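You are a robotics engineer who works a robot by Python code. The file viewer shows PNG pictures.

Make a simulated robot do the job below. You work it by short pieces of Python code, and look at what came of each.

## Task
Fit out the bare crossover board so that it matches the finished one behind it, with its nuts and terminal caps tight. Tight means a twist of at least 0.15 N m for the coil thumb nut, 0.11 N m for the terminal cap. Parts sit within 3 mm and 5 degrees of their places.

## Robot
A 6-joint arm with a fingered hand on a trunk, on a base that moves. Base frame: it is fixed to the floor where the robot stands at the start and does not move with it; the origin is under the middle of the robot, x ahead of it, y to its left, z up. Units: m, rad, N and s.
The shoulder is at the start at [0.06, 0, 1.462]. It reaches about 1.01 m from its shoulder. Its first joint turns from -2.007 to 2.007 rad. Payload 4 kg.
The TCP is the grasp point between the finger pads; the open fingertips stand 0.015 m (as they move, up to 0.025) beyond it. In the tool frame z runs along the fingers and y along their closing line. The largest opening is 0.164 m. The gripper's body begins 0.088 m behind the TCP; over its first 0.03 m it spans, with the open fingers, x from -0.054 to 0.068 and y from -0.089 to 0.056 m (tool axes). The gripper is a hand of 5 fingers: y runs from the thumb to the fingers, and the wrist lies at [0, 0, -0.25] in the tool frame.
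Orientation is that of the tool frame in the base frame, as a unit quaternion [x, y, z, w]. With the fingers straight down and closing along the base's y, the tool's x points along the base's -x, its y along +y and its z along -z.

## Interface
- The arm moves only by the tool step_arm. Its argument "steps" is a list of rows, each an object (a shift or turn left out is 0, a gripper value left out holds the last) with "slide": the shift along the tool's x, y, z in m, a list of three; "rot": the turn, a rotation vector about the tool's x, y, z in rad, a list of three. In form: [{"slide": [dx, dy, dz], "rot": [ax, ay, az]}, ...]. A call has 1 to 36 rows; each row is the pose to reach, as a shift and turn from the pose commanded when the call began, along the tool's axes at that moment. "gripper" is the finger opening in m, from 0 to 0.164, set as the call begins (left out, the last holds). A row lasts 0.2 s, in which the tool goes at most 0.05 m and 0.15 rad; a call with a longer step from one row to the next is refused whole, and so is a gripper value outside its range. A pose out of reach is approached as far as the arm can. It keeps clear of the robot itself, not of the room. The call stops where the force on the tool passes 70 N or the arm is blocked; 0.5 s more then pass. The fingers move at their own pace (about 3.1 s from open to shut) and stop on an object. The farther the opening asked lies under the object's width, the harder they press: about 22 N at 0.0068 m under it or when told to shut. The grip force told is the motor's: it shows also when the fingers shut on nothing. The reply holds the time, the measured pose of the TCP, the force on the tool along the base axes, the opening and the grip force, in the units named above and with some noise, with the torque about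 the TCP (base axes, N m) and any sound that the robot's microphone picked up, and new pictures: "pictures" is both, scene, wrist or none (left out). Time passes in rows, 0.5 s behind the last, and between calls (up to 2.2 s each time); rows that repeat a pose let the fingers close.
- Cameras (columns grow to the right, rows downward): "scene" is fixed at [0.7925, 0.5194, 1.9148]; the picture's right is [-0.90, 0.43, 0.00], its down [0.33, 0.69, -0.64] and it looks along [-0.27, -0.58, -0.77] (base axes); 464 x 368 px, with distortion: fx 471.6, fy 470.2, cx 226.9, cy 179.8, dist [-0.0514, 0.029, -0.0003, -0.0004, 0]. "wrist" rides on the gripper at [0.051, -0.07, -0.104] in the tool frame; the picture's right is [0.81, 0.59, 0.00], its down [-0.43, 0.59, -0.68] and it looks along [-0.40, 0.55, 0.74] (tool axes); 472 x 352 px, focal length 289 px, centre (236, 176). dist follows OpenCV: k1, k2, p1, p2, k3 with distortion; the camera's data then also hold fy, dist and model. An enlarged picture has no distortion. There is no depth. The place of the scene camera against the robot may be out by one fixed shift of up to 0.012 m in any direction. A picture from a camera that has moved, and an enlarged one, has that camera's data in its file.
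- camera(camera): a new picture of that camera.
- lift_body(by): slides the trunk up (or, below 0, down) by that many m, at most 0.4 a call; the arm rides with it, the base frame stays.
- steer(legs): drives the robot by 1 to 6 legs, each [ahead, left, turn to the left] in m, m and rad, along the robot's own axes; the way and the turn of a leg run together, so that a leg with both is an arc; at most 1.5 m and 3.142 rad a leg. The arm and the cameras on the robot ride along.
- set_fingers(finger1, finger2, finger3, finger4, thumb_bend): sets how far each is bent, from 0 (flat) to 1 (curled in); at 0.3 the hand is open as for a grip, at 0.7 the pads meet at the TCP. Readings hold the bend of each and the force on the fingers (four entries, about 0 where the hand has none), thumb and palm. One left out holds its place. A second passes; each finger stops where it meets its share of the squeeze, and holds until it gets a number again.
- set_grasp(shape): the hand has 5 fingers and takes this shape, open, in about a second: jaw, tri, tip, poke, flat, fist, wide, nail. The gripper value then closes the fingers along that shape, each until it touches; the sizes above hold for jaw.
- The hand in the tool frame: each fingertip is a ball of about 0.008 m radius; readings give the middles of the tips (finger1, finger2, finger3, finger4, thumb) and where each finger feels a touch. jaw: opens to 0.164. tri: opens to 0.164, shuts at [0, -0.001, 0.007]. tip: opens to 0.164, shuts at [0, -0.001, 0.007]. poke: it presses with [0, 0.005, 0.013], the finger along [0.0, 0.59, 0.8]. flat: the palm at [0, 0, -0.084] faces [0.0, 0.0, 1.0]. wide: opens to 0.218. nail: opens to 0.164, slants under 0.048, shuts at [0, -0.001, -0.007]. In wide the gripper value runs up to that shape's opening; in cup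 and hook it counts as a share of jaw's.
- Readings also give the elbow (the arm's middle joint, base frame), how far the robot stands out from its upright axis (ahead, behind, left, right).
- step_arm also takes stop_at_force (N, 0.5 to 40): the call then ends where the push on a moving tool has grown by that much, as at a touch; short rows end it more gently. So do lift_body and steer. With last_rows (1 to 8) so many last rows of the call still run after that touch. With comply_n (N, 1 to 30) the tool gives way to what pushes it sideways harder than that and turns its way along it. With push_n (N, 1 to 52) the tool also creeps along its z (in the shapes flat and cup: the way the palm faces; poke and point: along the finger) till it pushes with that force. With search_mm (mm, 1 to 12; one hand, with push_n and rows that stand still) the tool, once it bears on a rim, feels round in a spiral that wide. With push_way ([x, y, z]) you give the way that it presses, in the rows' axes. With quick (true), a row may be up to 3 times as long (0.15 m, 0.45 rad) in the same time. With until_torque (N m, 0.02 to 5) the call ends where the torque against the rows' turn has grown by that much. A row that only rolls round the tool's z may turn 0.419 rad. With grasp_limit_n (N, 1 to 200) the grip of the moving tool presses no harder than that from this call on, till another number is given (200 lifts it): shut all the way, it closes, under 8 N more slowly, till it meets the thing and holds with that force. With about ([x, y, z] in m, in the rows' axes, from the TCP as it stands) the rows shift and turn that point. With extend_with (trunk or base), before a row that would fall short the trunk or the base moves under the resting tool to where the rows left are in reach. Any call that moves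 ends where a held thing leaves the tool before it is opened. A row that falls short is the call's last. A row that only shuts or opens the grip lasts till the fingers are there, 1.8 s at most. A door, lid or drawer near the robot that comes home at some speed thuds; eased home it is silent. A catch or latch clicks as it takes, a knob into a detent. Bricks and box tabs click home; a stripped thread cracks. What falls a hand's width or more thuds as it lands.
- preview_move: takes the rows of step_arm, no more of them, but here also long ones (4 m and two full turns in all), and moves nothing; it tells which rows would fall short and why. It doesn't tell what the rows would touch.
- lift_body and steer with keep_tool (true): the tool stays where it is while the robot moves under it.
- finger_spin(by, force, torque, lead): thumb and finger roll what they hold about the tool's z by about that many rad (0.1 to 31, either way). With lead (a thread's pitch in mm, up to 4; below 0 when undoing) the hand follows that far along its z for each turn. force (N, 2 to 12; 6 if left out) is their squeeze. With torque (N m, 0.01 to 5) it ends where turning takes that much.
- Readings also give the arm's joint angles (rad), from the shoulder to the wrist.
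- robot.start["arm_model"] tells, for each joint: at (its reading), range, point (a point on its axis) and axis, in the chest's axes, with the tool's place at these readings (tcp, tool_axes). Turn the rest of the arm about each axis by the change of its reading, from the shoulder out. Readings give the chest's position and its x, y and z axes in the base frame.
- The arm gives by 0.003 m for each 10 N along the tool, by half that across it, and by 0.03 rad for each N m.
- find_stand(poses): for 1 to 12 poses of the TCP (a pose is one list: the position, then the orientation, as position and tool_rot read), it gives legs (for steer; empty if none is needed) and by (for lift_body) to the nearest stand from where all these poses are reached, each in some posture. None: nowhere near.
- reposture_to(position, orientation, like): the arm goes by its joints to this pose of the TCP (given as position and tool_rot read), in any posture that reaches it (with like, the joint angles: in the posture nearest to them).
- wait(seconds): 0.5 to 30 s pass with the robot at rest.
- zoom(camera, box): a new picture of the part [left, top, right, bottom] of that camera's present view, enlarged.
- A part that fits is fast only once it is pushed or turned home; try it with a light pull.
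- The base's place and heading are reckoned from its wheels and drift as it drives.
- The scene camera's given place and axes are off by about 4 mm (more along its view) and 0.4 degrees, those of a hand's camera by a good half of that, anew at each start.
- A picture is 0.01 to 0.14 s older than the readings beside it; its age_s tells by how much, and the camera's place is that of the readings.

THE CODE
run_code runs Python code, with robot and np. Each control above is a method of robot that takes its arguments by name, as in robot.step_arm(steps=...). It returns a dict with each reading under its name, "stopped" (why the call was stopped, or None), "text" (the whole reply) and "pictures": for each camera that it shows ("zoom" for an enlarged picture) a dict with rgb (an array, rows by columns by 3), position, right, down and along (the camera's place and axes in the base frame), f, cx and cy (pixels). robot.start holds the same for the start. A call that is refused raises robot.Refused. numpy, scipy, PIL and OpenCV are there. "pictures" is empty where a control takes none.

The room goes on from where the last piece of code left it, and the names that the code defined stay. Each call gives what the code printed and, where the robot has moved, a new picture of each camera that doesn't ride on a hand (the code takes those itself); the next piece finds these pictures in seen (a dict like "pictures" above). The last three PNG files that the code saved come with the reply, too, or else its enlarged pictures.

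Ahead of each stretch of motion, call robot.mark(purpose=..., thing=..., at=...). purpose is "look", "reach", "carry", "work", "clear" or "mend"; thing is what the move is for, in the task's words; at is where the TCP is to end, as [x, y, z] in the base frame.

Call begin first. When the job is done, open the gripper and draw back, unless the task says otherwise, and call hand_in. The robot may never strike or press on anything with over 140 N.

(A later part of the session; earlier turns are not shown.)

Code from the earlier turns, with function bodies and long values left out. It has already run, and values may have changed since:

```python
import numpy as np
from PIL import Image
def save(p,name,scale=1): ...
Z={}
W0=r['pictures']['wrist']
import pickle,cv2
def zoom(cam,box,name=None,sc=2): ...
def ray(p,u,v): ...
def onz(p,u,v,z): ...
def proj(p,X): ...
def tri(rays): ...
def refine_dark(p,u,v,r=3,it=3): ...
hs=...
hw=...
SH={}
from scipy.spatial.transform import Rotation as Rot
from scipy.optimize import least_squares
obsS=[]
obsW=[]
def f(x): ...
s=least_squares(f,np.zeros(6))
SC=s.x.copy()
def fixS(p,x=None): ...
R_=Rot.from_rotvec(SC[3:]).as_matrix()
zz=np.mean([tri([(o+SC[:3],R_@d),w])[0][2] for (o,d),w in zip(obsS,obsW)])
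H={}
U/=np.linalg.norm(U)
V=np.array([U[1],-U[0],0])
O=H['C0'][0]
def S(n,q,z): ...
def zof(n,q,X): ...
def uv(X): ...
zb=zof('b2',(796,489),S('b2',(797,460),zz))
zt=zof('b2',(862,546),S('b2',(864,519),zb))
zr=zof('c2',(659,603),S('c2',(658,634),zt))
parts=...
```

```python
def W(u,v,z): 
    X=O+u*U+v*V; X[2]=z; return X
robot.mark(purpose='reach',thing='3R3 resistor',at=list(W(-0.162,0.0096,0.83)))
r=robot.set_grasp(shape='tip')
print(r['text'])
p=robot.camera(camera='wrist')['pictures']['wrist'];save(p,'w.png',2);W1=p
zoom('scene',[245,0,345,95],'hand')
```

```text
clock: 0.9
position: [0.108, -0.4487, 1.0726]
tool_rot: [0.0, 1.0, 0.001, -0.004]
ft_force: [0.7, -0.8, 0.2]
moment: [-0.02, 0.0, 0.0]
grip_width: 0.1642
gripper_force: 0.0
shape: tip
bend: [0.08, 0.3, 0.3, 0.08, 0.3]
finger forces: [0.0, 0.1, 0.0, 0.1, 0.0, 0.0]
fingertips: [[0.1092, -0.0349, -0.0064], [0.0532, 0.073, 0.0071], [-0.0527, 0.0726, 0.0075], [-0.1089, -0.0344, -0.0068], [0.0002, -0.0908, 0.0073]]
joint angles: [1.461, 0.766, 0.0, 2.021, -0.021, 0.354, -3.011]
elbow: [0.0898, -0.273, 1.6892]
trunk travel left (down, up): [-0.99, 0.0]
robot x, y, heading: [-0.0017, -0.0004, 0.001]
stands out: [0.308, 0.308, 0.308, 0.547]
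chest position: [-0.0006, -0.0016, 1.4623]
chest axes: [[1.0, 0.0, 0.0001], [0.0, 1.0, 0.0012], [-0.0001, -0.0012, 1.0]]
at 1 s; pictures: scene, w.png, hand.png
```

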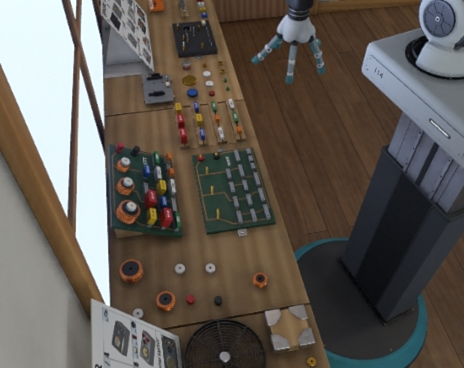

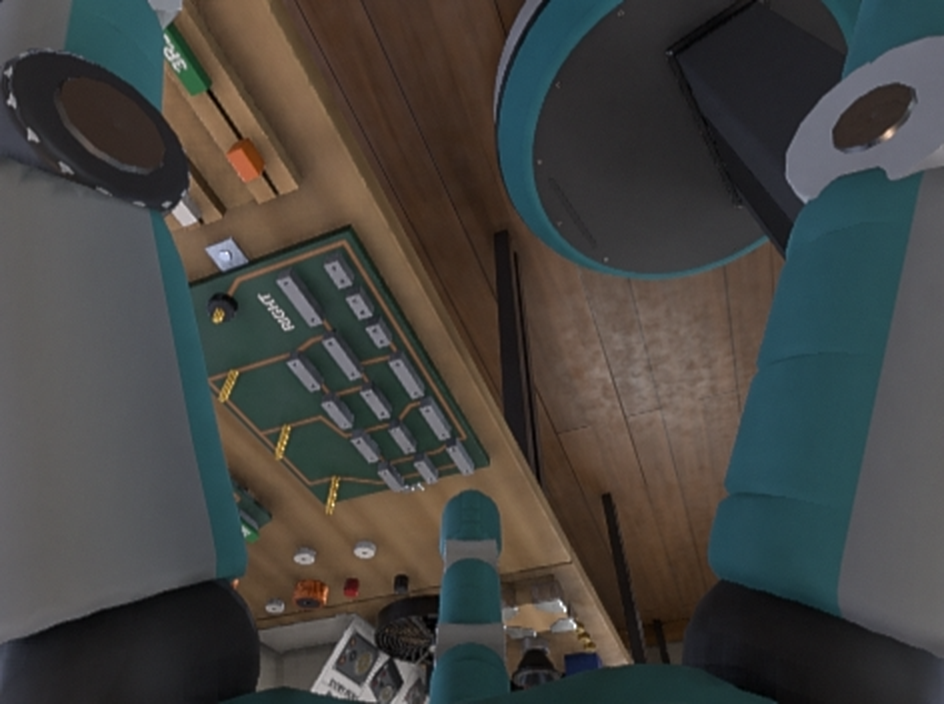

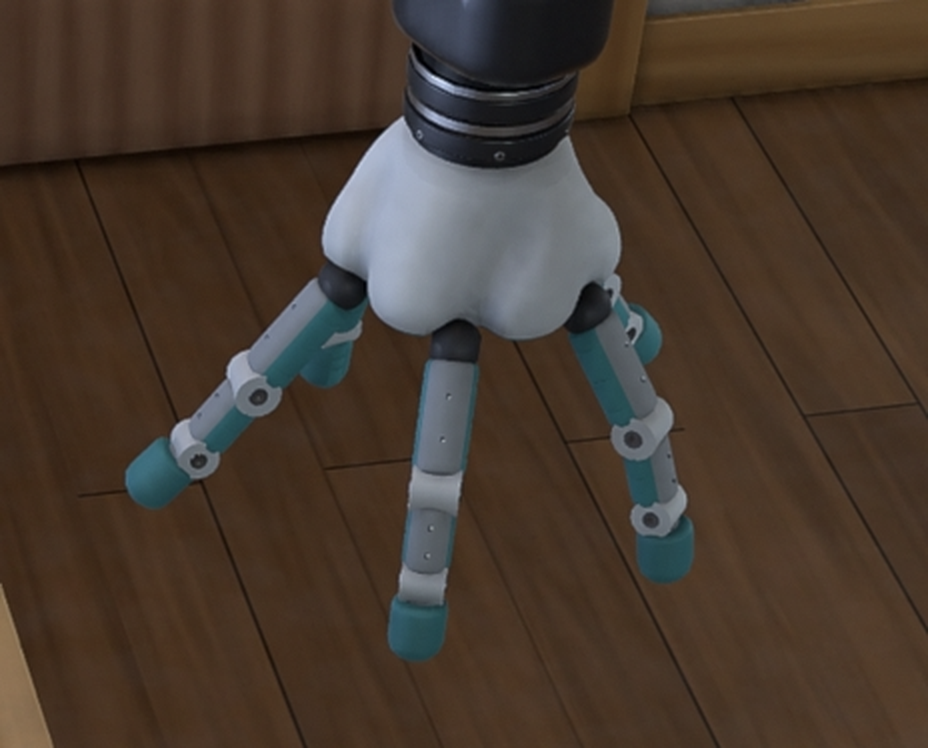

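```python
print(W1['position'],W1['along'],W1['right'])
LAST={'r':r}
LOG=[]
def pose(r=None):
    r=r or LAST['r']
    return np.array(r['position'],float),Rot.from_quat(r['tool_rot'])
def Rdown(yaw):
    # tool z straight down, tool x at the angle yaw from the base's x
    x=np.array([np.cos(yaw),np.sin(yaw),0]);z=np.array([0,0,-1.]);y=np.cross(z,x)
    return Rot.from_matrix(np.c_[x,y,z])
YAW=np.arctan2(U[1],U[0]);RB=Rdown(YAW);print(RB.as_matrix())
def rows_from(Ps,Rs,base=None):
    p0,R0=base or pose()
    return [{'slide':[float(a) for a in R0.inv().apply(P-p0)],'rot':[float(a) for a in (R0.inv()*R).as_rotvec()]} for P,R in zip(Ps,Rs)]
def path(way,R1=None,vmax=0.04,wmax=0.13,blend=0.02,base=None,nmin=2,ease=True):
    p0,R0=base or pose()
    R1=R0 if R1 is None else R1
    pts=[p0]+[np.array(w,float) for w in way]
    dense=[pts[0]]
    for i in range(1,len(pts)-1):
        a,b,c=pts[i-1],pts[i],pts[i+1]
        la,lc=np.linalg.norm(b-a),np.linalg.norm(c-b)
        if la<1e-6 or lc<1e-6: continue
        s=b+(a-b)/la*min(blend,la*.5);e=b+(c-b)/lc*min(blend,lc*.5)
        dense+=[(1-t)**2*s+2*t*(1-t)*b+t*t*e for t in np.linspace(0,1,9)]
    dense.append(pts[-1]);dense=np.array(dense)
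    L=np.r_[0,np.cumsum(np.linalg.norm(np.diff(dense,axis=0),axis=1))]
    rv=(R0.inv()*R1).as_rotvec();ang=np.linalg.norm(rv)
    n=max(nmin,int(np.ceil(max(L[-1]/vmax,ang/wmax)))+(1 if ease else 0))
    w=np.ones(n)
    if ease and n>=3: w[0]=w[-1]=0.5
    s=np.cumsum(w)/w.sum()
    Ps=np.stack([np.interp(s*L[-1],L,dense[:,k]) for k in range(3)],1) if L[-1]>1e-9 else np.tile(p0,(n,1))
    return Ps,[R0*Rot.from_rotvec(rv*t) for t in s]
def brief(r):
    p,R=pose(r)
    e=(R*RB.inv()).as_rotvec()
    print('t',r['clock'],'uvz',uv(p),'rot(U,V,Z)deg',np.degrees([e@U,e@V,e[2]]).round(2),'F',r['ft_force'],'M',r['moment'],'w',r['grip_width'],'gf',r['gripper_force'],'stop',r['stopped'])
    ex=[l for l in r['text'].split('\n') if l.split(':')[0] not in ('clock','position','tool_rot','ft_force','moment','grip_width','gripper_force','shape','bend','finger forces','fingertips','joint angles','elbow','trunk travel left (down, up)','robot x, y, heading','stands out','chest position','chest axes')]
    if ex: print('   ',' | '.join(ex))
def did(r,quiet=False):
    LAST['r']=r;LOG.append({k:v for k,v in r.items() if k!='pictures'})
    if not quiet: brief(r)
    return r
def go(way,R1=None,vmax=0.04,wmax=0.13,blend=0.02,nmin=2,ease=True,**kw):
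    Ps,Rs=path(way,R1,vmax,wmax,blend,nmin=nmin,ease=ease)
    return did(robot.step_arm(steps=rows_from(Ps,Rs),**kw))
def prev(way,R1=None,vmax=0.1):
    Ps,Rs=path(way,R1,vmax=vmax,wmax=0.3)
    print(robot.preview_move(steps=rows_from(Ps,Rs))['text'])
prev([W(-0.162,0.0096,0.9),W(-0.162,0.0096,0.83)],RB)
for q in [(-0.231,0.195,0.84),(0.251,0.08,0.85),(0.24,0.14,0.86),(0.366,0.392,0.825),(0.4657,0.312,0.82),(0.45,0.067,0.82)]:
    print(q);prev([W(*q)],RB)
prev([[0.7735,-0.015,0.82]],RB)
```

```text
[ 0.0566 -0.5172  1.1771] [ 0.3945  0.5473 -0.7381] [-0.8072  0.5902  0.0061]
[[ 0.2591  0.9658  0.    ]
 [ 0.9658 -0.2591  0.    ]
 [ 0.      0.     -1.    ]]
every row is in reach
fingertips at the last pose, as now bent (base frame): [[0.238, -0.426, 0.838], [0.328, -0.508, 0.824], [0.3, -0.61, 0.824], [0.181, -0.636, 0.838], [0.156, -0.516, 0.824]]
(-0.231, 0.195, 0.84)
would fall short: row 7, 8 (row 7: the arm is stretched; short by 0.042 m and 0.192 rad; the last pose is in reach with the trunk moved by -0.2 m; with extend_with the robot looks for a place from which the rows are in reach)
fingertips at the last pose, as now bent (base frame): [[0.399, -0.541, 0.848], [0.489, -0.623, 0.834], [0.461, -0.725, 0.835], [0.342, -0.751, 0.849], [0.317, -0.631, 0.834]]
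(0.251, 0.08, 0.85)
every row is in reach
fingertips at the last pose, as now bent (base frame): [[0.414, -0.045, 0.857], [0.504, -0.128, 0.843], [0.476, -0.23, 0.843], [0.357, -0.256, 0.857], [0.332, -0.136, 0.843]]
(0.24, 0.14, 0.86)
every row is in reach
fingertips at the last pose, as now bent (base frame): [[0.469, -0.072, 0.867], [0.559, -0.154, 0.853], [0.531, -0.256, 0.853], [0.412, -0.282, 0.867], [0.387, -0.162, 0.853]]
(0.366, 0.392, 0.825)
would fall short: row 9 (row 9: the arm is stretched; short by 0.047 m and 0.122 rad; the last pose is in reach with the trunk moved by -0.1 m; with extend_with the robot looks for a place from which the rows are in reach)
fingertips at the last pose, as now bent (base frame): [[0.745, -0.016, 0.832], [0.835, -0.098, 0.818], [0.807, -0.2, 0.818], [0.688, -0.226, 0.832], [0.664, -0.107, 0.818]]
(0.4657, 0.312, 0.82)
every row is in reach
fingertips at the last pose, as now bent (base frame): [[0.694, 0.101, 0.826], [0.784, 0.019, 0.813], [0.756, -0.083, 0.813], [0.637, -0.109, 0.827], [0.612, 0.01, 0.813]]
(0.45, 0.067, 0.82)
every row is in reach
fingertips at the last pose, as now bent (base frame): [[0.453, 0.15, 0.826], [0.543, 0.068, 0.812], [0.515, -0.034, 0.813], [0.396, -0.06, 0.827], [0.372, 0.059, 0.812]]
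would fall short: row 9, 10 (row 9: the arm is stretched; short by 0.015 m and 0.035 rad; the last pose is in reach with the trunk moved by -0.15 m; with extend_with the robot looks for a place from which the rows are in reach)
fingertips at the last pose, as now bent (base frame): [[0.768, 0.1, 0.826], [0.858, 0.017, 0.813], [0.83, -0.085, 0.813], [0.711, -0.111, 0.827], [0.687, 0.009, 0.813]]
at 1 s; pictures: scene
```

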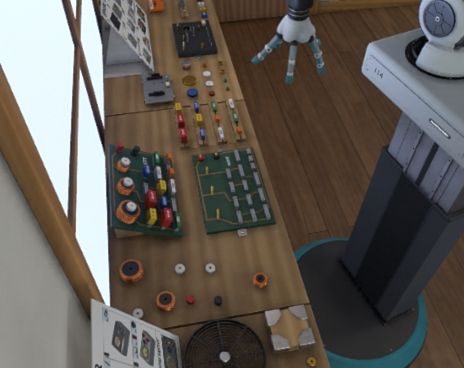

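```python
AM=robot.start['arm_model']
q0=np.array(AM['at']);rng=np.array(AM['range']);AP=np.array(AM['point']);AX=np.array(AM['axis'])
T0=np.array(AM['tool_axes']).T
def fk(q,chest):
    R=np.eye(3);t=np.zeros(3)
    for i in range(7):
        if i==2: continue
        Ri=Rot.from_rotvec(AX[i]/np.linalg.norm(AX[i])*(q[i]-q0[i])).as_matrix()
        t=t+R@(AP[i]-Ri@AP[i]);R=R@Ri
    return chest+R@np.array(AM['tcp'])+t,R@T0
idx=[0,1,3,4,5,6]
def ik(P,R,chest,qi=None):
    qi=np.array(qi if qi is not None else [np.arctan2(-P[1],P[0]-.06),1.2,0,1.4,0,0.4,-0.5])
    def f(x):
        q=qi.copy();q[idx]=x;p,M=fk(q,chest)
        return np.r_[p-P,0.2*Rot.from_matrix(M@R.as_matrix().T).as_rotvec()]
    s=least_squares(f,np.clip(qi[idx],rng[idx,0]+.01,rng[idx,1]-.01),bounds=(rng[idx,0],rng[idx,1]))
    q=qi.copy();q[idx]=s.x;return q,np.linalg.norm(s.fun)
print(rng)
for dz in(-0.1,-0.15,-0.2,-0.25):
    ch=np.array([-0.0006,-0.0016,1.4623+dz]);print('dz',dz)
    for P in [W(-0.231,0.195,0.84),W(-0.09,0.01,0.83),W(0.12,0,0.9),W(0.246,0,0.84),W(0.246,0,0.92),W(0.366,0.392,0.825),W(0.45,0.067,0.82),W(0.45,0.067,0.92),np.array([0.7735,-0.015,0.815])]:
        q,e=ik(P,RB,ch);print('  ',P,q.round(2),round(e,4))
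```

```text
[[-1.9548  1.9548]
 [-0.3142  2.7053]
 [ 0.      0.    ]
 [ 0.0349  2.5656]
 [-2.8623  2.8623]
 [-1.4137  1.4137]
 [-3.002   3.002 ]]
dz -0.1
   [ 0.4056 -0.6561  0.84  ] [ 1.09  1.82  0.    0.21  0.    1.04 -0.82] 0.0192
   [ 0.2634 -0.472   0.83  ] [ 1.16  1.22  0.    1.59  0.    0.34 -0.9 ] 0.0
   [ 0.3082 -0.2666  0.9   ] [ 0.82  0.9   0.    2.18  0.01  0.06 -0.57] 0.0
   [ 0.3408 -0.1449  0.84  ] [ 0.48  1.08  0.    2.19 -0.01 -0.13 -0.2 ] 0.0
   [ 0.3408 -0.1449  0.92  ] [ 0.48  0.82  0.    2.34 -0.07 -0.02 -0.15] 0.0
   [ 0.7505 -0.1306  0.825 ] [0.19 1.79 0.   0.32 0.   1.03 0.07] 0.0
   [0.4584 0.0348 0.82  ] [-0.09  1.15  0.    1.93  0.02  0.06  0.33] 0.0
   [0.4584 0.0348 0.92  ] [-0.09  0.86  0.    2.11  0.01  0.17  0.34] 0.0
   [ 0.7735 -0.015   0.815 ] [0.02 1.86 0.   0.21 0.   1.04 0.24] 0.0083
dz -0.15
   [ 0.4056 -0.6561  0.84  ] [ 1.09  1.76  0.    0.21  0.    1.15 -0.82] 0.0087
   [ 0.2634 -0.472   0.83  ] [ 1.16  1.09  0.    1.68  0.    0.37 -0.9 ] 0.0
   [ 0.3082 -0.2666  0.9   ] [ 0.82  0.75  0.    2.25  0.01  0.14 -0.56] 0.0
   [ 0.3408 -0.1449  0.84  ] [ 0.48  0.92  0.    2.29 -0.02 -0.07 -0.2 ] 0.0
   [ 0.3408 -0.1449  0.92  ] [ 0.48  0.65  0.    2.41  0.01  0.08 -0.23] 0.0
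   [ 0.7505 -0.1306  0.825 ] [0.19 1.55 0.   0.65 0.   0.94 0.07] 0.0
   [0.4584 0.0348 0.82  ] [-0.09  1.01  0.    2.03  0.01  0.11  0.34] 0.0
   [0.4584 0.0348 0.92  ] [-0.09  0.72  0.    2.17  0.    0.25  0.34] 0.0
   [ 0.7735 -0.015   0.815 ] [0.02 1.67 0.   0.44 0.   1.03 0.24] 0.0
dz -0.2
   [ 0.4056 -0.6561  0.84  ] [ 1.09  1.69  0.    0.21  0.    1.24 -0.82] 0.0004
   [ 0.2634 -0.472   0.83  ] [ 1.16  0.96  0.    1.75  0.    0.43 -0.9 ] 0.0
   [ 0.3082 -0.2666  0.9   ] [ 0.82  0.6   0.    2.31  0.    0.24 -0.56] 0.0
   [ 0.3408 -0.1449  0.84  ] [ 0.48  0.75  0.    2.37  0.06  0.02 -0.27] 0.0
   [ 0.3408 -0.1449  0.92  ] [ 0.48  0.48  0.    2.46  0.01  0.2  -0.22] 0.0
   [ 0.7505 -0.1306  0.825 ] [0.19 1.4  0.   0.8  0.   0.94 0.07] 0.0
   [0.4584 0.0348 0.82  ] [-0.09  0.86  0.    2.11  0.01  0.17  0.34] 0.0
   [0.4584 0.0348 0.92  ] [-0.09  0.58  0.    2.21  0.    0.35  0.35] 0.0
   [ 0.7735 -0.015   0.815 ] [0.02 1.48 0.   0.67 0.   0.99 0.24] 0.0
dz -0.25
   [ 0.4056 -0.6561  0.84  ] [ 1.09  1.46  0.    0.52  0.    1.17 -0.82] 0.0
   [ 0.2634 -0.472   0.83  ] [ 1.16  0.84  0.    1.81  0.    0.49 -0.9 ] 0.0
   [ 0.3082 -0.2666  0.9   ] [ 0.82  0.44  0.    2.34  0.    0.36 -0.56] 0.0
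   [ 0.3408 -0.1449  0.84  ] [ 0.48  0.58  0.    2.43  0.01  0.13 -0.22] 0.0
   [ 0.3408 -0.1449  0.92  ] [ 0.48  0.31  0.    2.49  0.    0.34 -0.22] 0.0
   [ 0.7505 -0.1306  0.825 ] [0.19 1.29 0.   0.9  0.   0.96 0.07] 0.0
   [0.4584 0.0348 0.82  ] [-0.09  0.72  0.    2.17  0.    0.25  0.34] 0.0
   [0.4584 0.0348 0.92  ] [-0.09  0.44  0.    2.24  0.    0.46  0.35] 0.0
   [ 0.7735 -0.015   0.815 ] [0.02 1.35 0.   0.79 0.   1.   0.24] 0.0
at 1 s; pictures: none, as the robot has not moved
```

```python
VIEWS={}
def wshot(name,show=True,sc=2):
    p=robot.camera(camera='wrist')['pictures']['wrist'];Z[name]=p
    p['state']=LOG[-1] if LOG else None
    if show: save(p,name+'.png',sc)
    return p
robot.mark(purpose='reach',thing='3R3 resistor',at=list(W(-0.162,0.0096,0.83)))
p0,R0=pose()
Rh=R0*Rot.from_rotvec(0.5*(R0.inv()*RB).as_rotvec())
go([W(-0.135,-0.07,1.0)],Rh,gripper=0.03)
r=did(robot.lift_body(by=-0.27,keep_tool=True))
print(r['text'])
wshot('w2')
```

```text
t 4.0 uvz [-0.1331 -0.0713  1.0007] rot(U,V,Z)deg [ 0.14  0.41 52.3 ] F [0.4, 0.7, -0.4] M [0.0, -0.01, -0.03] w 0.0327 gf 1.9 stop None
    joints allow a turn about the tool's z of: [4.887, -1.047]
t 8.5 uvz [-0.1327 -0.0698  1.0012] rot(U,V,Z)deg [ 0.14  0.41 52.3 ] F [0.5, -0.3, 0.3] M [0.02, -0.01, -0.01] w 0.0309 gf 0.3 stop None
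clock: 8.5
position: [0.1753, -0.4926, 1.0012]
tool_rot: [0.444, 0.896, 0.002, -0.003]
ft_force: [0.5, -0.3, 0.3]
moment: [0.02, -0.01, -0.01]
grip_width: 0.0309
gripper_force: 0.3
shape: tip
bend: [0.0, 0.63, 0.63, 0.0, 0.62]
finger forces: [0.0, 0.1, 0.0, 0.0, 0.1, 0.0]
fingertips: [[0.1137, -0.0364, -0.0103], [0.0136, 0.0184, 0.0062], [-0.0136, 0.0179, 0.0055], [-0.1125, -0.0364, -0.0111], [-0.0002, -0.0229, 0.0053]]
joint angles: [1.34, 0.429, 0.0, 1.887, -0.003, 0.831, -1.988]
elbow: [0.103, -0.1778, 1.4974]
trunk travel left (down, up): [-0.72, 0.27]
robot x, y, heading: [-0.0017, -0.0004, 0.001]
stands out: [0.308, 0.308, 0.308, 0.617]
chest position: [0.0003, -0.0005, 1.1934]
chest axes: [[1.0, 0.0, -0.0001], [0.0, 1.0, 0.001], [0.0001, -0.001, 1.0]]
at 8 s; pictures: scene, w2.png
```

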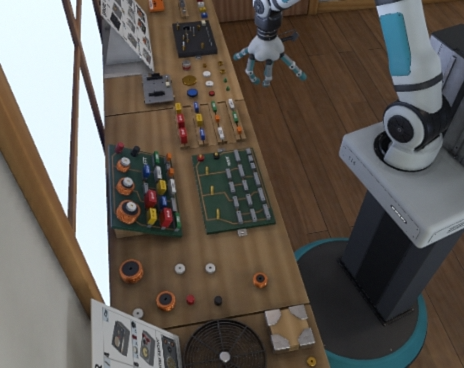

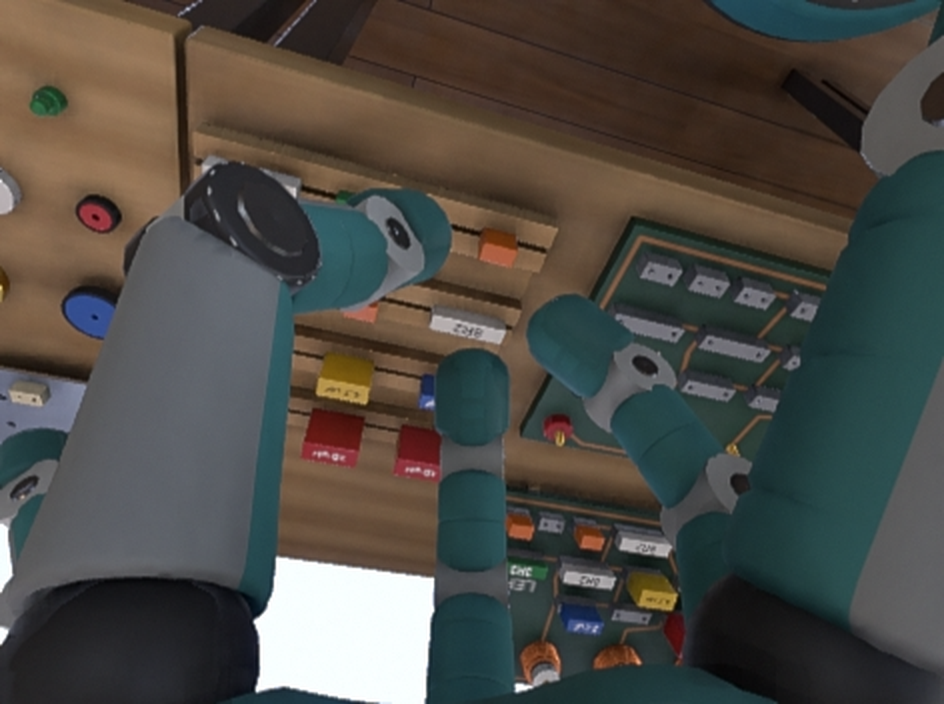

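```python
zoom('scene',[228,25,312,92],'hand2')
zoom('wrist',[285,100,420,230],'w2a')
zoom('wrist',[135,95,300,245],'w2b')
```

```text
at 8 s; pictures: hand2.png, w2a.png, w2b.png
```

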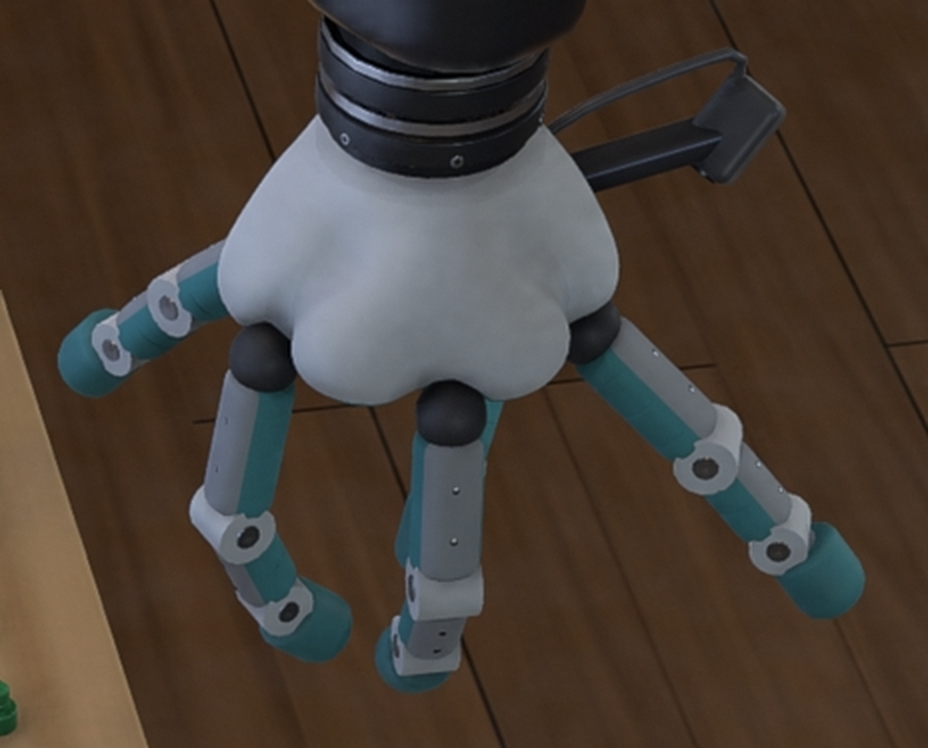

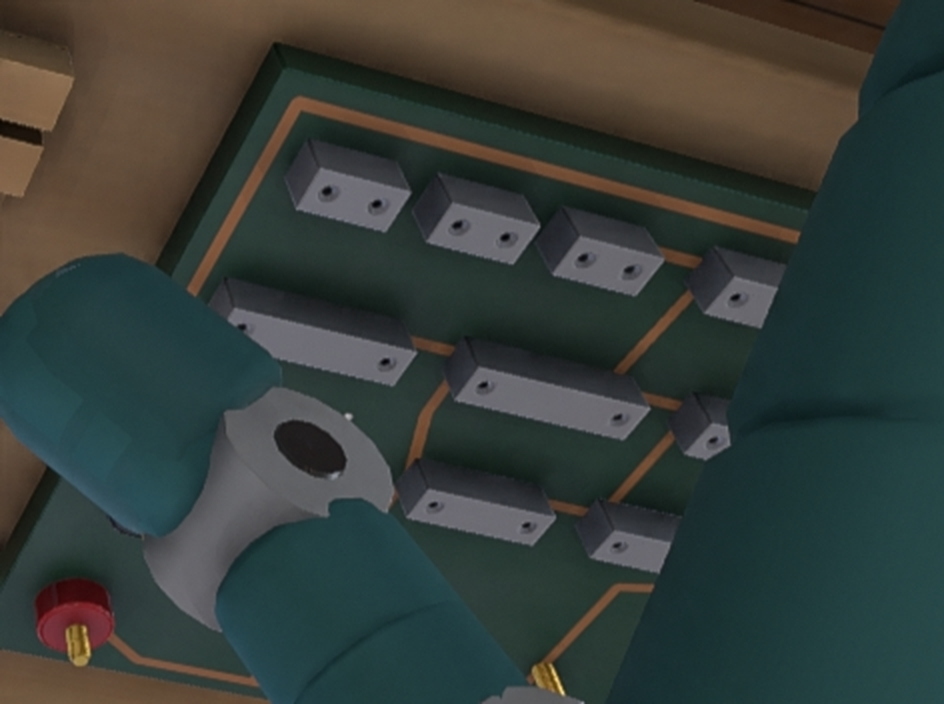

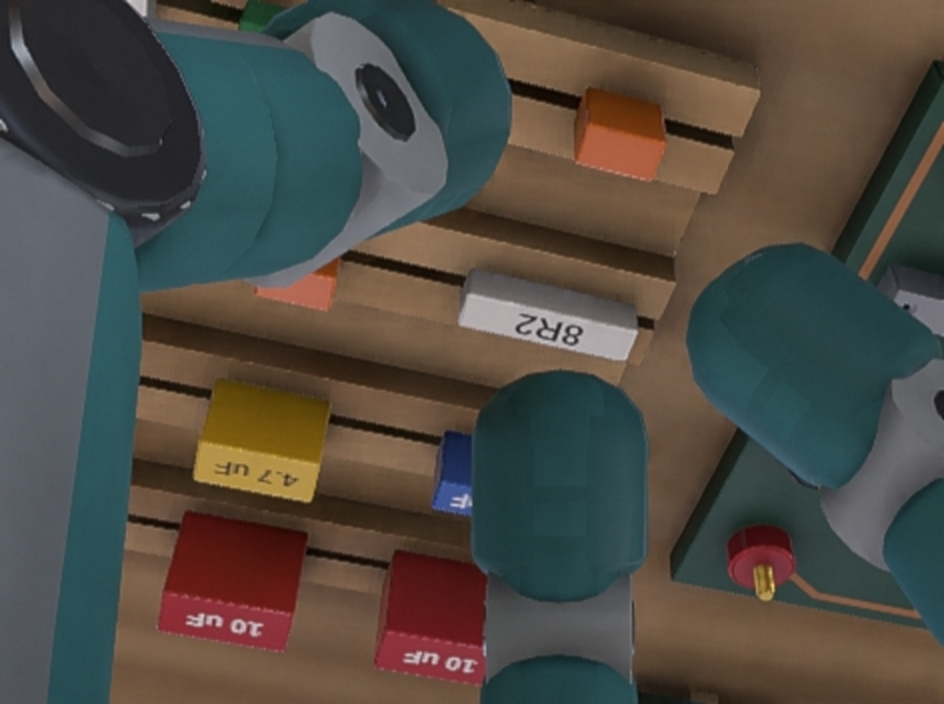

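```python
def tool_of(p):
    # tool pose from the wrist picture's own camera data
    Cm=np.c_[p['right'],p['down'],p['along']]
    Rt=Cm@CAMR.T
    u,s,vt=np.linalg.svd(Rt);Rt=u@vt
    return p['position']-Rt@CAMP,Rt
P,R=pose()
p=Z['w2']
print(R.inv().apply(p['position']-P),R.inv().apply(np.array([p['right'],p['down'],p['along']])))
P_,R__=pose(robot.start);print(R__.inv().apply(W0['position']-P_),R__.inv().apply(np.array([W0['right'],W0['down'],W0['along']])))
def toolray(p,q):
    o,d=ray(p,q[0]/2,q[1]/2);return R.inv().apply(o-P),R.inv().apply(d)
e=np.array([0.588,0.809,0]);n=np.array([0.809,-0.588,0])
for nm,q,off in[('tip',(563,331),0),('dip',(645,366),0.008),('pip',(742,484),0.009)]:
    o,d=toolray(p,q);X=o+d*(off-o@n)/(d@n);print(nm,X@e,X[2])
e=np.array([0,-1,0]);n=np.array([1,0,0])
for nm,q,off in[('dip',(398,232),0.008),('pip',(265,215),0.009)]:
    o,d=toolray(p,q);X=o+d*(off-o@n)/(d@n);print('thumb',nm,X@e,X[2])
```

```text
[ 0.0527 -0.0695 -0.1043] [[ 0.8094  0.5871  0.0017]
 [-0.4312  0.5965 -0.6772]
 [-0.3987  0.5473  0.736 ]]
[ 0.0522 -0.0684 -0.1043] [[ 0.8072  0.5902  0.0009]
 [-0.4336  0.5943 -0.6773]
 [-0.4003  0.5465  0.7356]]
tip 0.026045987068522458 0.007230073445564367
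dip 0.041056985878370554 -0.00859195229395239
pip 0.05451068354588421 -0.03849394578093879
thumb dip 0.031801387783074724 -0.009279856723405144
thumb pip 0.054969143538380304 -0.037461959894995275
at 8 s; pictures: none, as the robot has not moved
```

```python
SOCK={'C0':(6,0,12),'C1':(38,0,12),'C2':(70,0,12),'C3':(123,0,37.5),'C4':(185,0,37.5),'C5':(247,0,37.5),
'B0':(18,40,37.5),'B1':(82,40,37.5),'B2':(142,40,27.5),'B3':(197,40,27.5),'B4':(252,40,27.5),
'A0':(87,80,27.5),'A1':(142,80,27.5),'A2':(197,80,27.5),'A3':(252,80,27.5)}
def hole_b(k,i):
    u,v,L=SOCK[k];return np.array([u+(i-.5)*L,v,0])/1000
OBS=[]  # (picture name, view id, board-frame point, pixel, sigma px)
for k,(im,a,b) in hs.items():
    for i,q in enumerate((a,b)): OBS.append((im,'S',hole_b(k,i),np.array(refine_dark(Z[im],q[0]/2,q[1]/2,r=4)),0.3))
for k,ab in hw.items():
    if k=='B2':continue
    for i,q in enumerate(ab): OBS.append(('w0a','w0',hole_b(k,i),np.array(refine_dark(Z['w0a'],q[0]/2,q[1]/2,r=2)),0.4))
for k,i,q in[('C0',0,(327,191)),('C0',1,(376,204)),('C1',0,(457,225)),('C1',1,(505,238)),('C2',0,(584,258)),('C2',1,(631,270)),('C3',0,(737,297)),('B0',1,(386,362)),('B1',0,(483,385)),('B1',1,(617,417)),('B2',0,(712,440)),('A0',0,(433,505)),('A0',1,(527,525)),('A1',0,(617,545))]:
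    OBS.append(('w2a','w2',hole_b(k,i),np.array(refine_dark(Z['w2a'],q[0]/2,q[1]/2,r=3)),0.4))
CAL={}
def fixW(p,m=None,dv=None):
    m=CAL['m'] if m is None else m
    Cm=np.c_[p['right'],p['down'],p['along']];u,s,vt=np.linalg.svd(Cm);Cm=u@vt
    q=dict(p);pos=p['position']+Cm@m[:3];Cm=Cm@Rot.from_rotvec(m[3:]).as_matrix()
    if dv is not None:
        Rv=Rot.from_rotvec(dv[3:]).as_matrix();c=pos+Cm[:,2]*0.135
        pos=c+Rv@(pos-c)+dv[:3];Cm=Rv@Cm
    q['position']=pos;q['right'],q['down'],q['along']=Cm.T
    return q
def BW(b,X):
    Uu=np.array([np.cos(b[3]),np.sin(b[3]),0]);Vv=np.array([Uu[1],-Uu[0],0])
    X=np.asarray(X);return b[:3]+X[...,0:1]*Uu+X[...,1:2]*Vv+X[...,2:3]*np.array([0,0,1.])
def BA(verbose=True):
    views=sorted({o[1] for o in OBS}-{'S'})
    groups={}
    for im,vw,X,px,sg in OBS: groups.setdefault((im,vw),[]).append((X,px,sg))
    groups={k:(np.array([a[0] for a in g]),np.array([a[1] for a in g]),np.array([a[2] for a in g])) for k,g in groups.items()}
    def f(x):
        b,sc,m=x[:4],x[4:10],x[10:16];dv=x[16:].reshape(-1,6);res=[]
        for (im,vw),(X,px,sg) in groups.items():
            p=fixS(Z[im],sc) if vw=='S' else fixW(Z[im],m,dv[views.index(vw)])
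            res.append(((proj(p,BW(b,X))-px)/sg[:,None]).ravel())
        return np.r_[np.concatenate(res),sc[:3]/0.008,sc[3:]/0.005,m[:3]/0.002,m[3:]/0.004,(dv[:,:3]/0.0004).ravel(),(dv[:,3:]/0.0012).ravel()]
    x0=np.r_[O[0],O[1],0.8246,YAW,SC,np.zeros(6+6*len(views))]
    s=least_squares(f,x0,loss='soft_l1',x_scale=0.001)
    C=np.linalg.inv(s.jac.T@s.jac);sd=np.sqrt(np.diag(C));x=s.x
    CAL.update(b=x[:4],sc=x[4:10],m=x[10:16],dv=dict(zip(views,x[16:].reshape(-1,6))))
    if verbose:
        print('board',x[:4],'+-',sd[:4]);print('scene',x[4:10],'+-',sd[4:10]);print('mount',x[10:16],'+-',sd[10:16])
        for v in views: print(v,CAL['dv'][v]*1000)
        n=2*len(OBS);print('rms',np.sqrt(np.mean(s.fun[:n]**2)),'max',np.abs(s.fun[:n]).max())
BA();print(O,YAW)
```

```text
board [ 0.2786 -0.3832  0.8225  1.3118] +- [0.001  0.0011 0.0021 0.0038]
scene [ 0.0015  0.0059 -0.0023  0.0025  0.0048 -0.0042] +- [0.0041 0.0028 0.0028 0.0012 0.0014 0.0038]
mount [-0.0005  0.0002 -0.      0.0031 -0.0009 -0.0045] +- [0.0009 0.0015 0.0016 0.0019 0.0027 0.0032]
w0 [ 0.0027  0.0141 -0.0488 -0.2419 -0.0665  0.0423]
w2 [-0.0064 -0.026   0.0545 -0.0281  0.0762  0.1221]
rms 0.26025472742896216 max 0.8086363860032009
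[ 0.2771 -0.3825  0.8246] 1.3086755847723912
at 8 s; pictures: none, as the robot has not moved
```

```python
def setframe():
    global O,U,V,YAW,RB,SC
    b=CAL['b'];O=b[:3].copy();YAW=b[3];U=np.array([np.cos(YAW),np.sin(YAW),0]);V=np.array([U[1],-U[0],0]);RB=Rdown(YAW);SC=CAL['sc'].copy()
setframe()
go([W(-0.162,0.011,0.885)],RB,gripper=0.028)
print(LAST['r']['fingertips'])
wshot('w3')
zoom('wrist',[130,20,380,207],'w3a')
```

```text
t 10.4 uvz [-0.1635  0.0091  0.8842] rot(U,V,Z)deg [ 0.14 -0.18  0.3 ] F [-0.5, -0.2, 0.6] M [-0.02, -0.02, 0.02] w 0.0271 gf 0.0 stop None
    joints allow a turn about the tool's z of: [4.014, -1.92]
[[0.1118, -0.0355, -0.01], [0.0133, 0.0187, 0.0069], [-0.0137, 0.0179, 0.0066], [-0.1117, -0.0364, -0.0114], [0.0003, -0.0215, 0.0071]]
at 10 s; pictures: scene, w3.png, w3a.png
```

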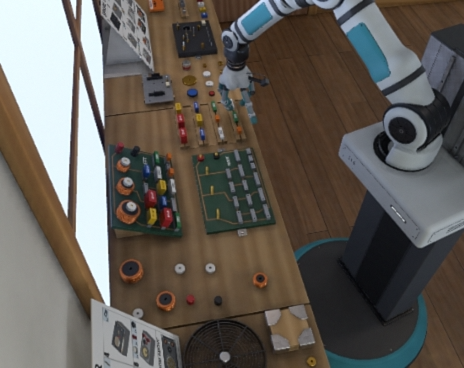

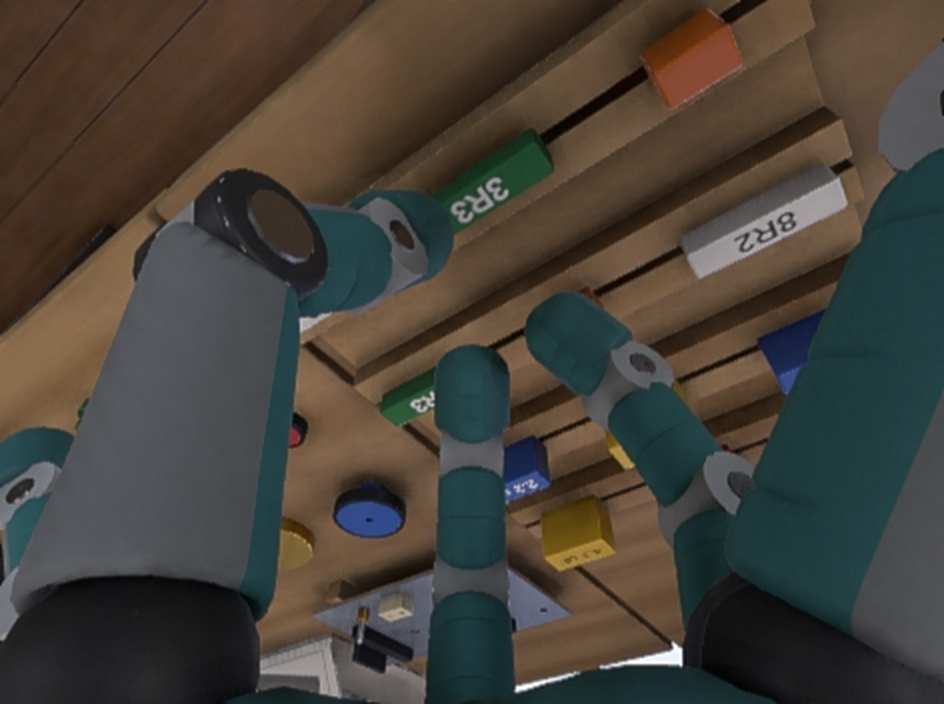

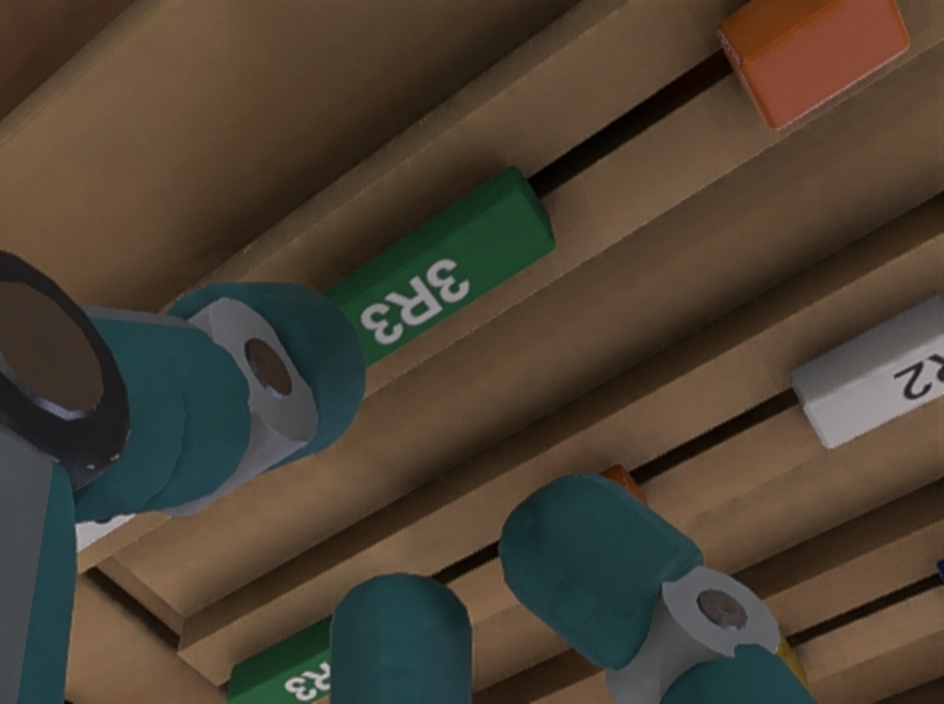

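```python
from scipy.ndimage import map_coordinates, gaussian_filter
SG=np.array([[a,b,c] for a in(-1,1) for b in(-1,1) for c in(-1,1)],float)
EDGES=[]
for ax in range(3):
    o1,o2=[a for a in range(3) if a!=ax]
    for s1 in(-1,1):
        for s2 in(-1,1): EDGES.append((ax,o1,s1,o2,s2))
def hsv(c):
    c=np.clip(np.asarray(c,np.float32)/255,0,1).reshape(-1,1,3);return cv2.cvtColor(c,cv2.COLOR_RGB2HSV).reshape(-1,3)
def isc(col,c):
    h,s,v=hsv(c).T
    if col=='green': return (h>105)&(h<160)&(s>0.42)&(v>0.10)
    if col=='red': return ((h>335)|(h<5))&(s>0.45)
    if col=='orange': return (h>5)&(h<30)&(s>0.6)&(v>0.22)
    if col=='yellow': return (h>36)&(h<62)&(s>0.58)
    if col=='blue': return (h>205)&(h<245)&(s>0.48)
    if col=='white': return (s<0.2)&(v>0.28)
    if col=='teal': return (h>165)&(h<200)&(s>0.35)
def box_samples(p,c,Rm,dims,step=5,trim=0.12):
    out=[];h=np.array(dims)/2;cam=Rm.T@(p['position']-c)
    for ax,o1,s1,o2,s2 in EDGES:
        f1=cam[o1]*s1>h[o1];f2=cam[o2]*s2>h[o2]
        if f1==f2: continue
        a=np.zeros(3);a[o1]=s1;a[o2]=s2;b=a.copy();a[ax]=-1;b[ax]=1
        A,B=proj(p,c+Rm@(a*h)),proj(p,c+Rm@(b*h));L=np.linalg.norm(B-A)
        if L<6: continue
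        n=np.array([B[1]-A[1],A[0]-B[0]])/L
        if n@((A+B)/2-proj(p,c))<0:n=-n
        tr=min(0.3,0.0015/dims[ax])
        for t in np.linspace(tr,1-tr,max(3,min(30,int(L/step)))):
            s=a+(b-a)*t;out.append((s,proj(p,c+Rm@(s*h)),n))
    return out
def edge_obs(p,c,Rm,dims,col,r=6,noteal=True,gmin=4):
    im=gaussian_filter(p['rgb'].astype(float),(0.7,0.7,0));Hh,Ww=im.shape[:2];res=[]
    ts=np.arange(-r-3,r+3.01,0.25)
    for s,q,n in box_samples(p,c,Rm,dims):
        pts=q+ts[:,None]*n-0.5
        if pts.min()<0 or pts[:,0].max()>Ww-1 or pts[:,1].max()>Hh-1: continue
        C=np.stack([map_coordinates(im[...,k],[pts[:,1],pts[:,0]],order=1) for k in range(3)],1)
        g=np.zeros(len(ts));g[2:-2]=np.linalg.norm(C[4:]-C[:-4],axis=1)
        ins=isc(col,C);tl=isc('teal',C)
        ok=np.zeros(len(ts),bool)
        for i in range(12,len(ts)-12):
            ok[i]=ins[i-10] and (not ins[i+10]) and g[i]>=g[i-1] and g[i]>=g[i+1] and g[i]>gmin and not(noteal and tl[i+11])
        if not ok.any(): continue
        i=np.argmax(g*ok);w=np.clip(g[i-5:i+6]-0.5*g[i],0,None);t=(w*ts[i-5:i+6]).sum()/w.sum()
        res.append((s,q+t*n,n))
    if not res: return None
    return tuple(np.array([a[k] for a in res]) for k in range(3))
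def draw_box(img,p,c,Rm,dims,sc=2,color=(255,255,0),obs=None):
    h=np.array(dims)/2;cam=Rm.T@(p['position']-c)
    for ax,o1,s1,o2,s2 in EDGES:
        if not(cam[o1]*s1>h[o1] or cam[o2]*s2>h[o2]): continue
        a=np.zeros(3);a[o1]=s1;a[o2]=s2;b=a.copy();a[ax]=-1;b[ax]=1
        A,B=proj(p,c+Rm@(a*h))*sc-.5,proj(p,c+Rm@(b*h))*sc-.5
        cv2.line(img,tuple((A*16).astype(int).tolist()),tuple((B*16).astype(int).tolist()),color,1,cv2.LINE_AA,4)
    if obs is not None:
        for q in obs[1]: cv2.circle(img,tuple(((q*sc-.5)*16).astype(int).tolist()),24,(255,0,255),-1,cv2.LINE_AA,4)
def big(p,sc=2): return np.array(Image.fromarray(p['rgb']).resize((p['rgb'].shape[1]*sc,p['rgb'].shape[0]*sc),Image.LANCZOS))
DIM={'green':[.047,.012,.012],'white':[.047,.012,.012],'orange':[.018,.012,.018],'blue':[.032,.012,.021],'yellow':[.033,.016,.026],'red':[.038,.02,.034]}
DIM={k:np.array(v) for k,v in DIM.items()}
RK={}
for j,row in enumerate([['white','green','orange'],['green','orange','white'],['blue','yellow','blue'],['yellow','red','red']]):
    for i,c in enumerate(row): RK[f'r{j}{i}']=dict(col=c,x=np.array([-0.2305+0.0682*i,0.0096+0.062*j,0.]))
CAL['zr']=-0.0107  # rack top in the board frame
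def rackpose(k,b=None,x=None,zr=None,dims=None):
    b=CAL['b'] if b is None else b;x=RK[k]['x'] if x is None else x;zr=CAL['zr'] if zr is None else zr
    dims=DIM[RK[k]['col']] if dims is None else dims
    c=BW(b,np.array([x[0],x[1],zr+dims[2]/2]));a=b[3]+x[2]
    return c,np.array([[np.cos(a),-np.sin(a),0],[np.sin(a),np.cos(a),0],[0,0,1]])
def cam(im,vw): return fixS(Z[im],CAL['sc']) if vw=='S' else fixW(Z[im],None,CAL['dv'].get(vw))
zoom('wrist',[300,0,450,150],'w3b');zoom('wrist',[180,175,320,295],'w3c')
for im,vw in[('c1','S'),('w3a','w3'),('w3b','w3')]:
    p=cam(im,vw);img=big(p)
    for k in RK:
        c,Rm=rackpose(k);col=RK[k]['col'];draw_box(img,p,c,Rm,DIM[col],obs=edge_obs(p,c,Rm,DIM[col],col,r=8))
    Image.fromarray(img).save('o_'+im+'.png')
```

```text
at 10 s; pictures: o_c1.png, o_w3a.png, o_w3b.png
```

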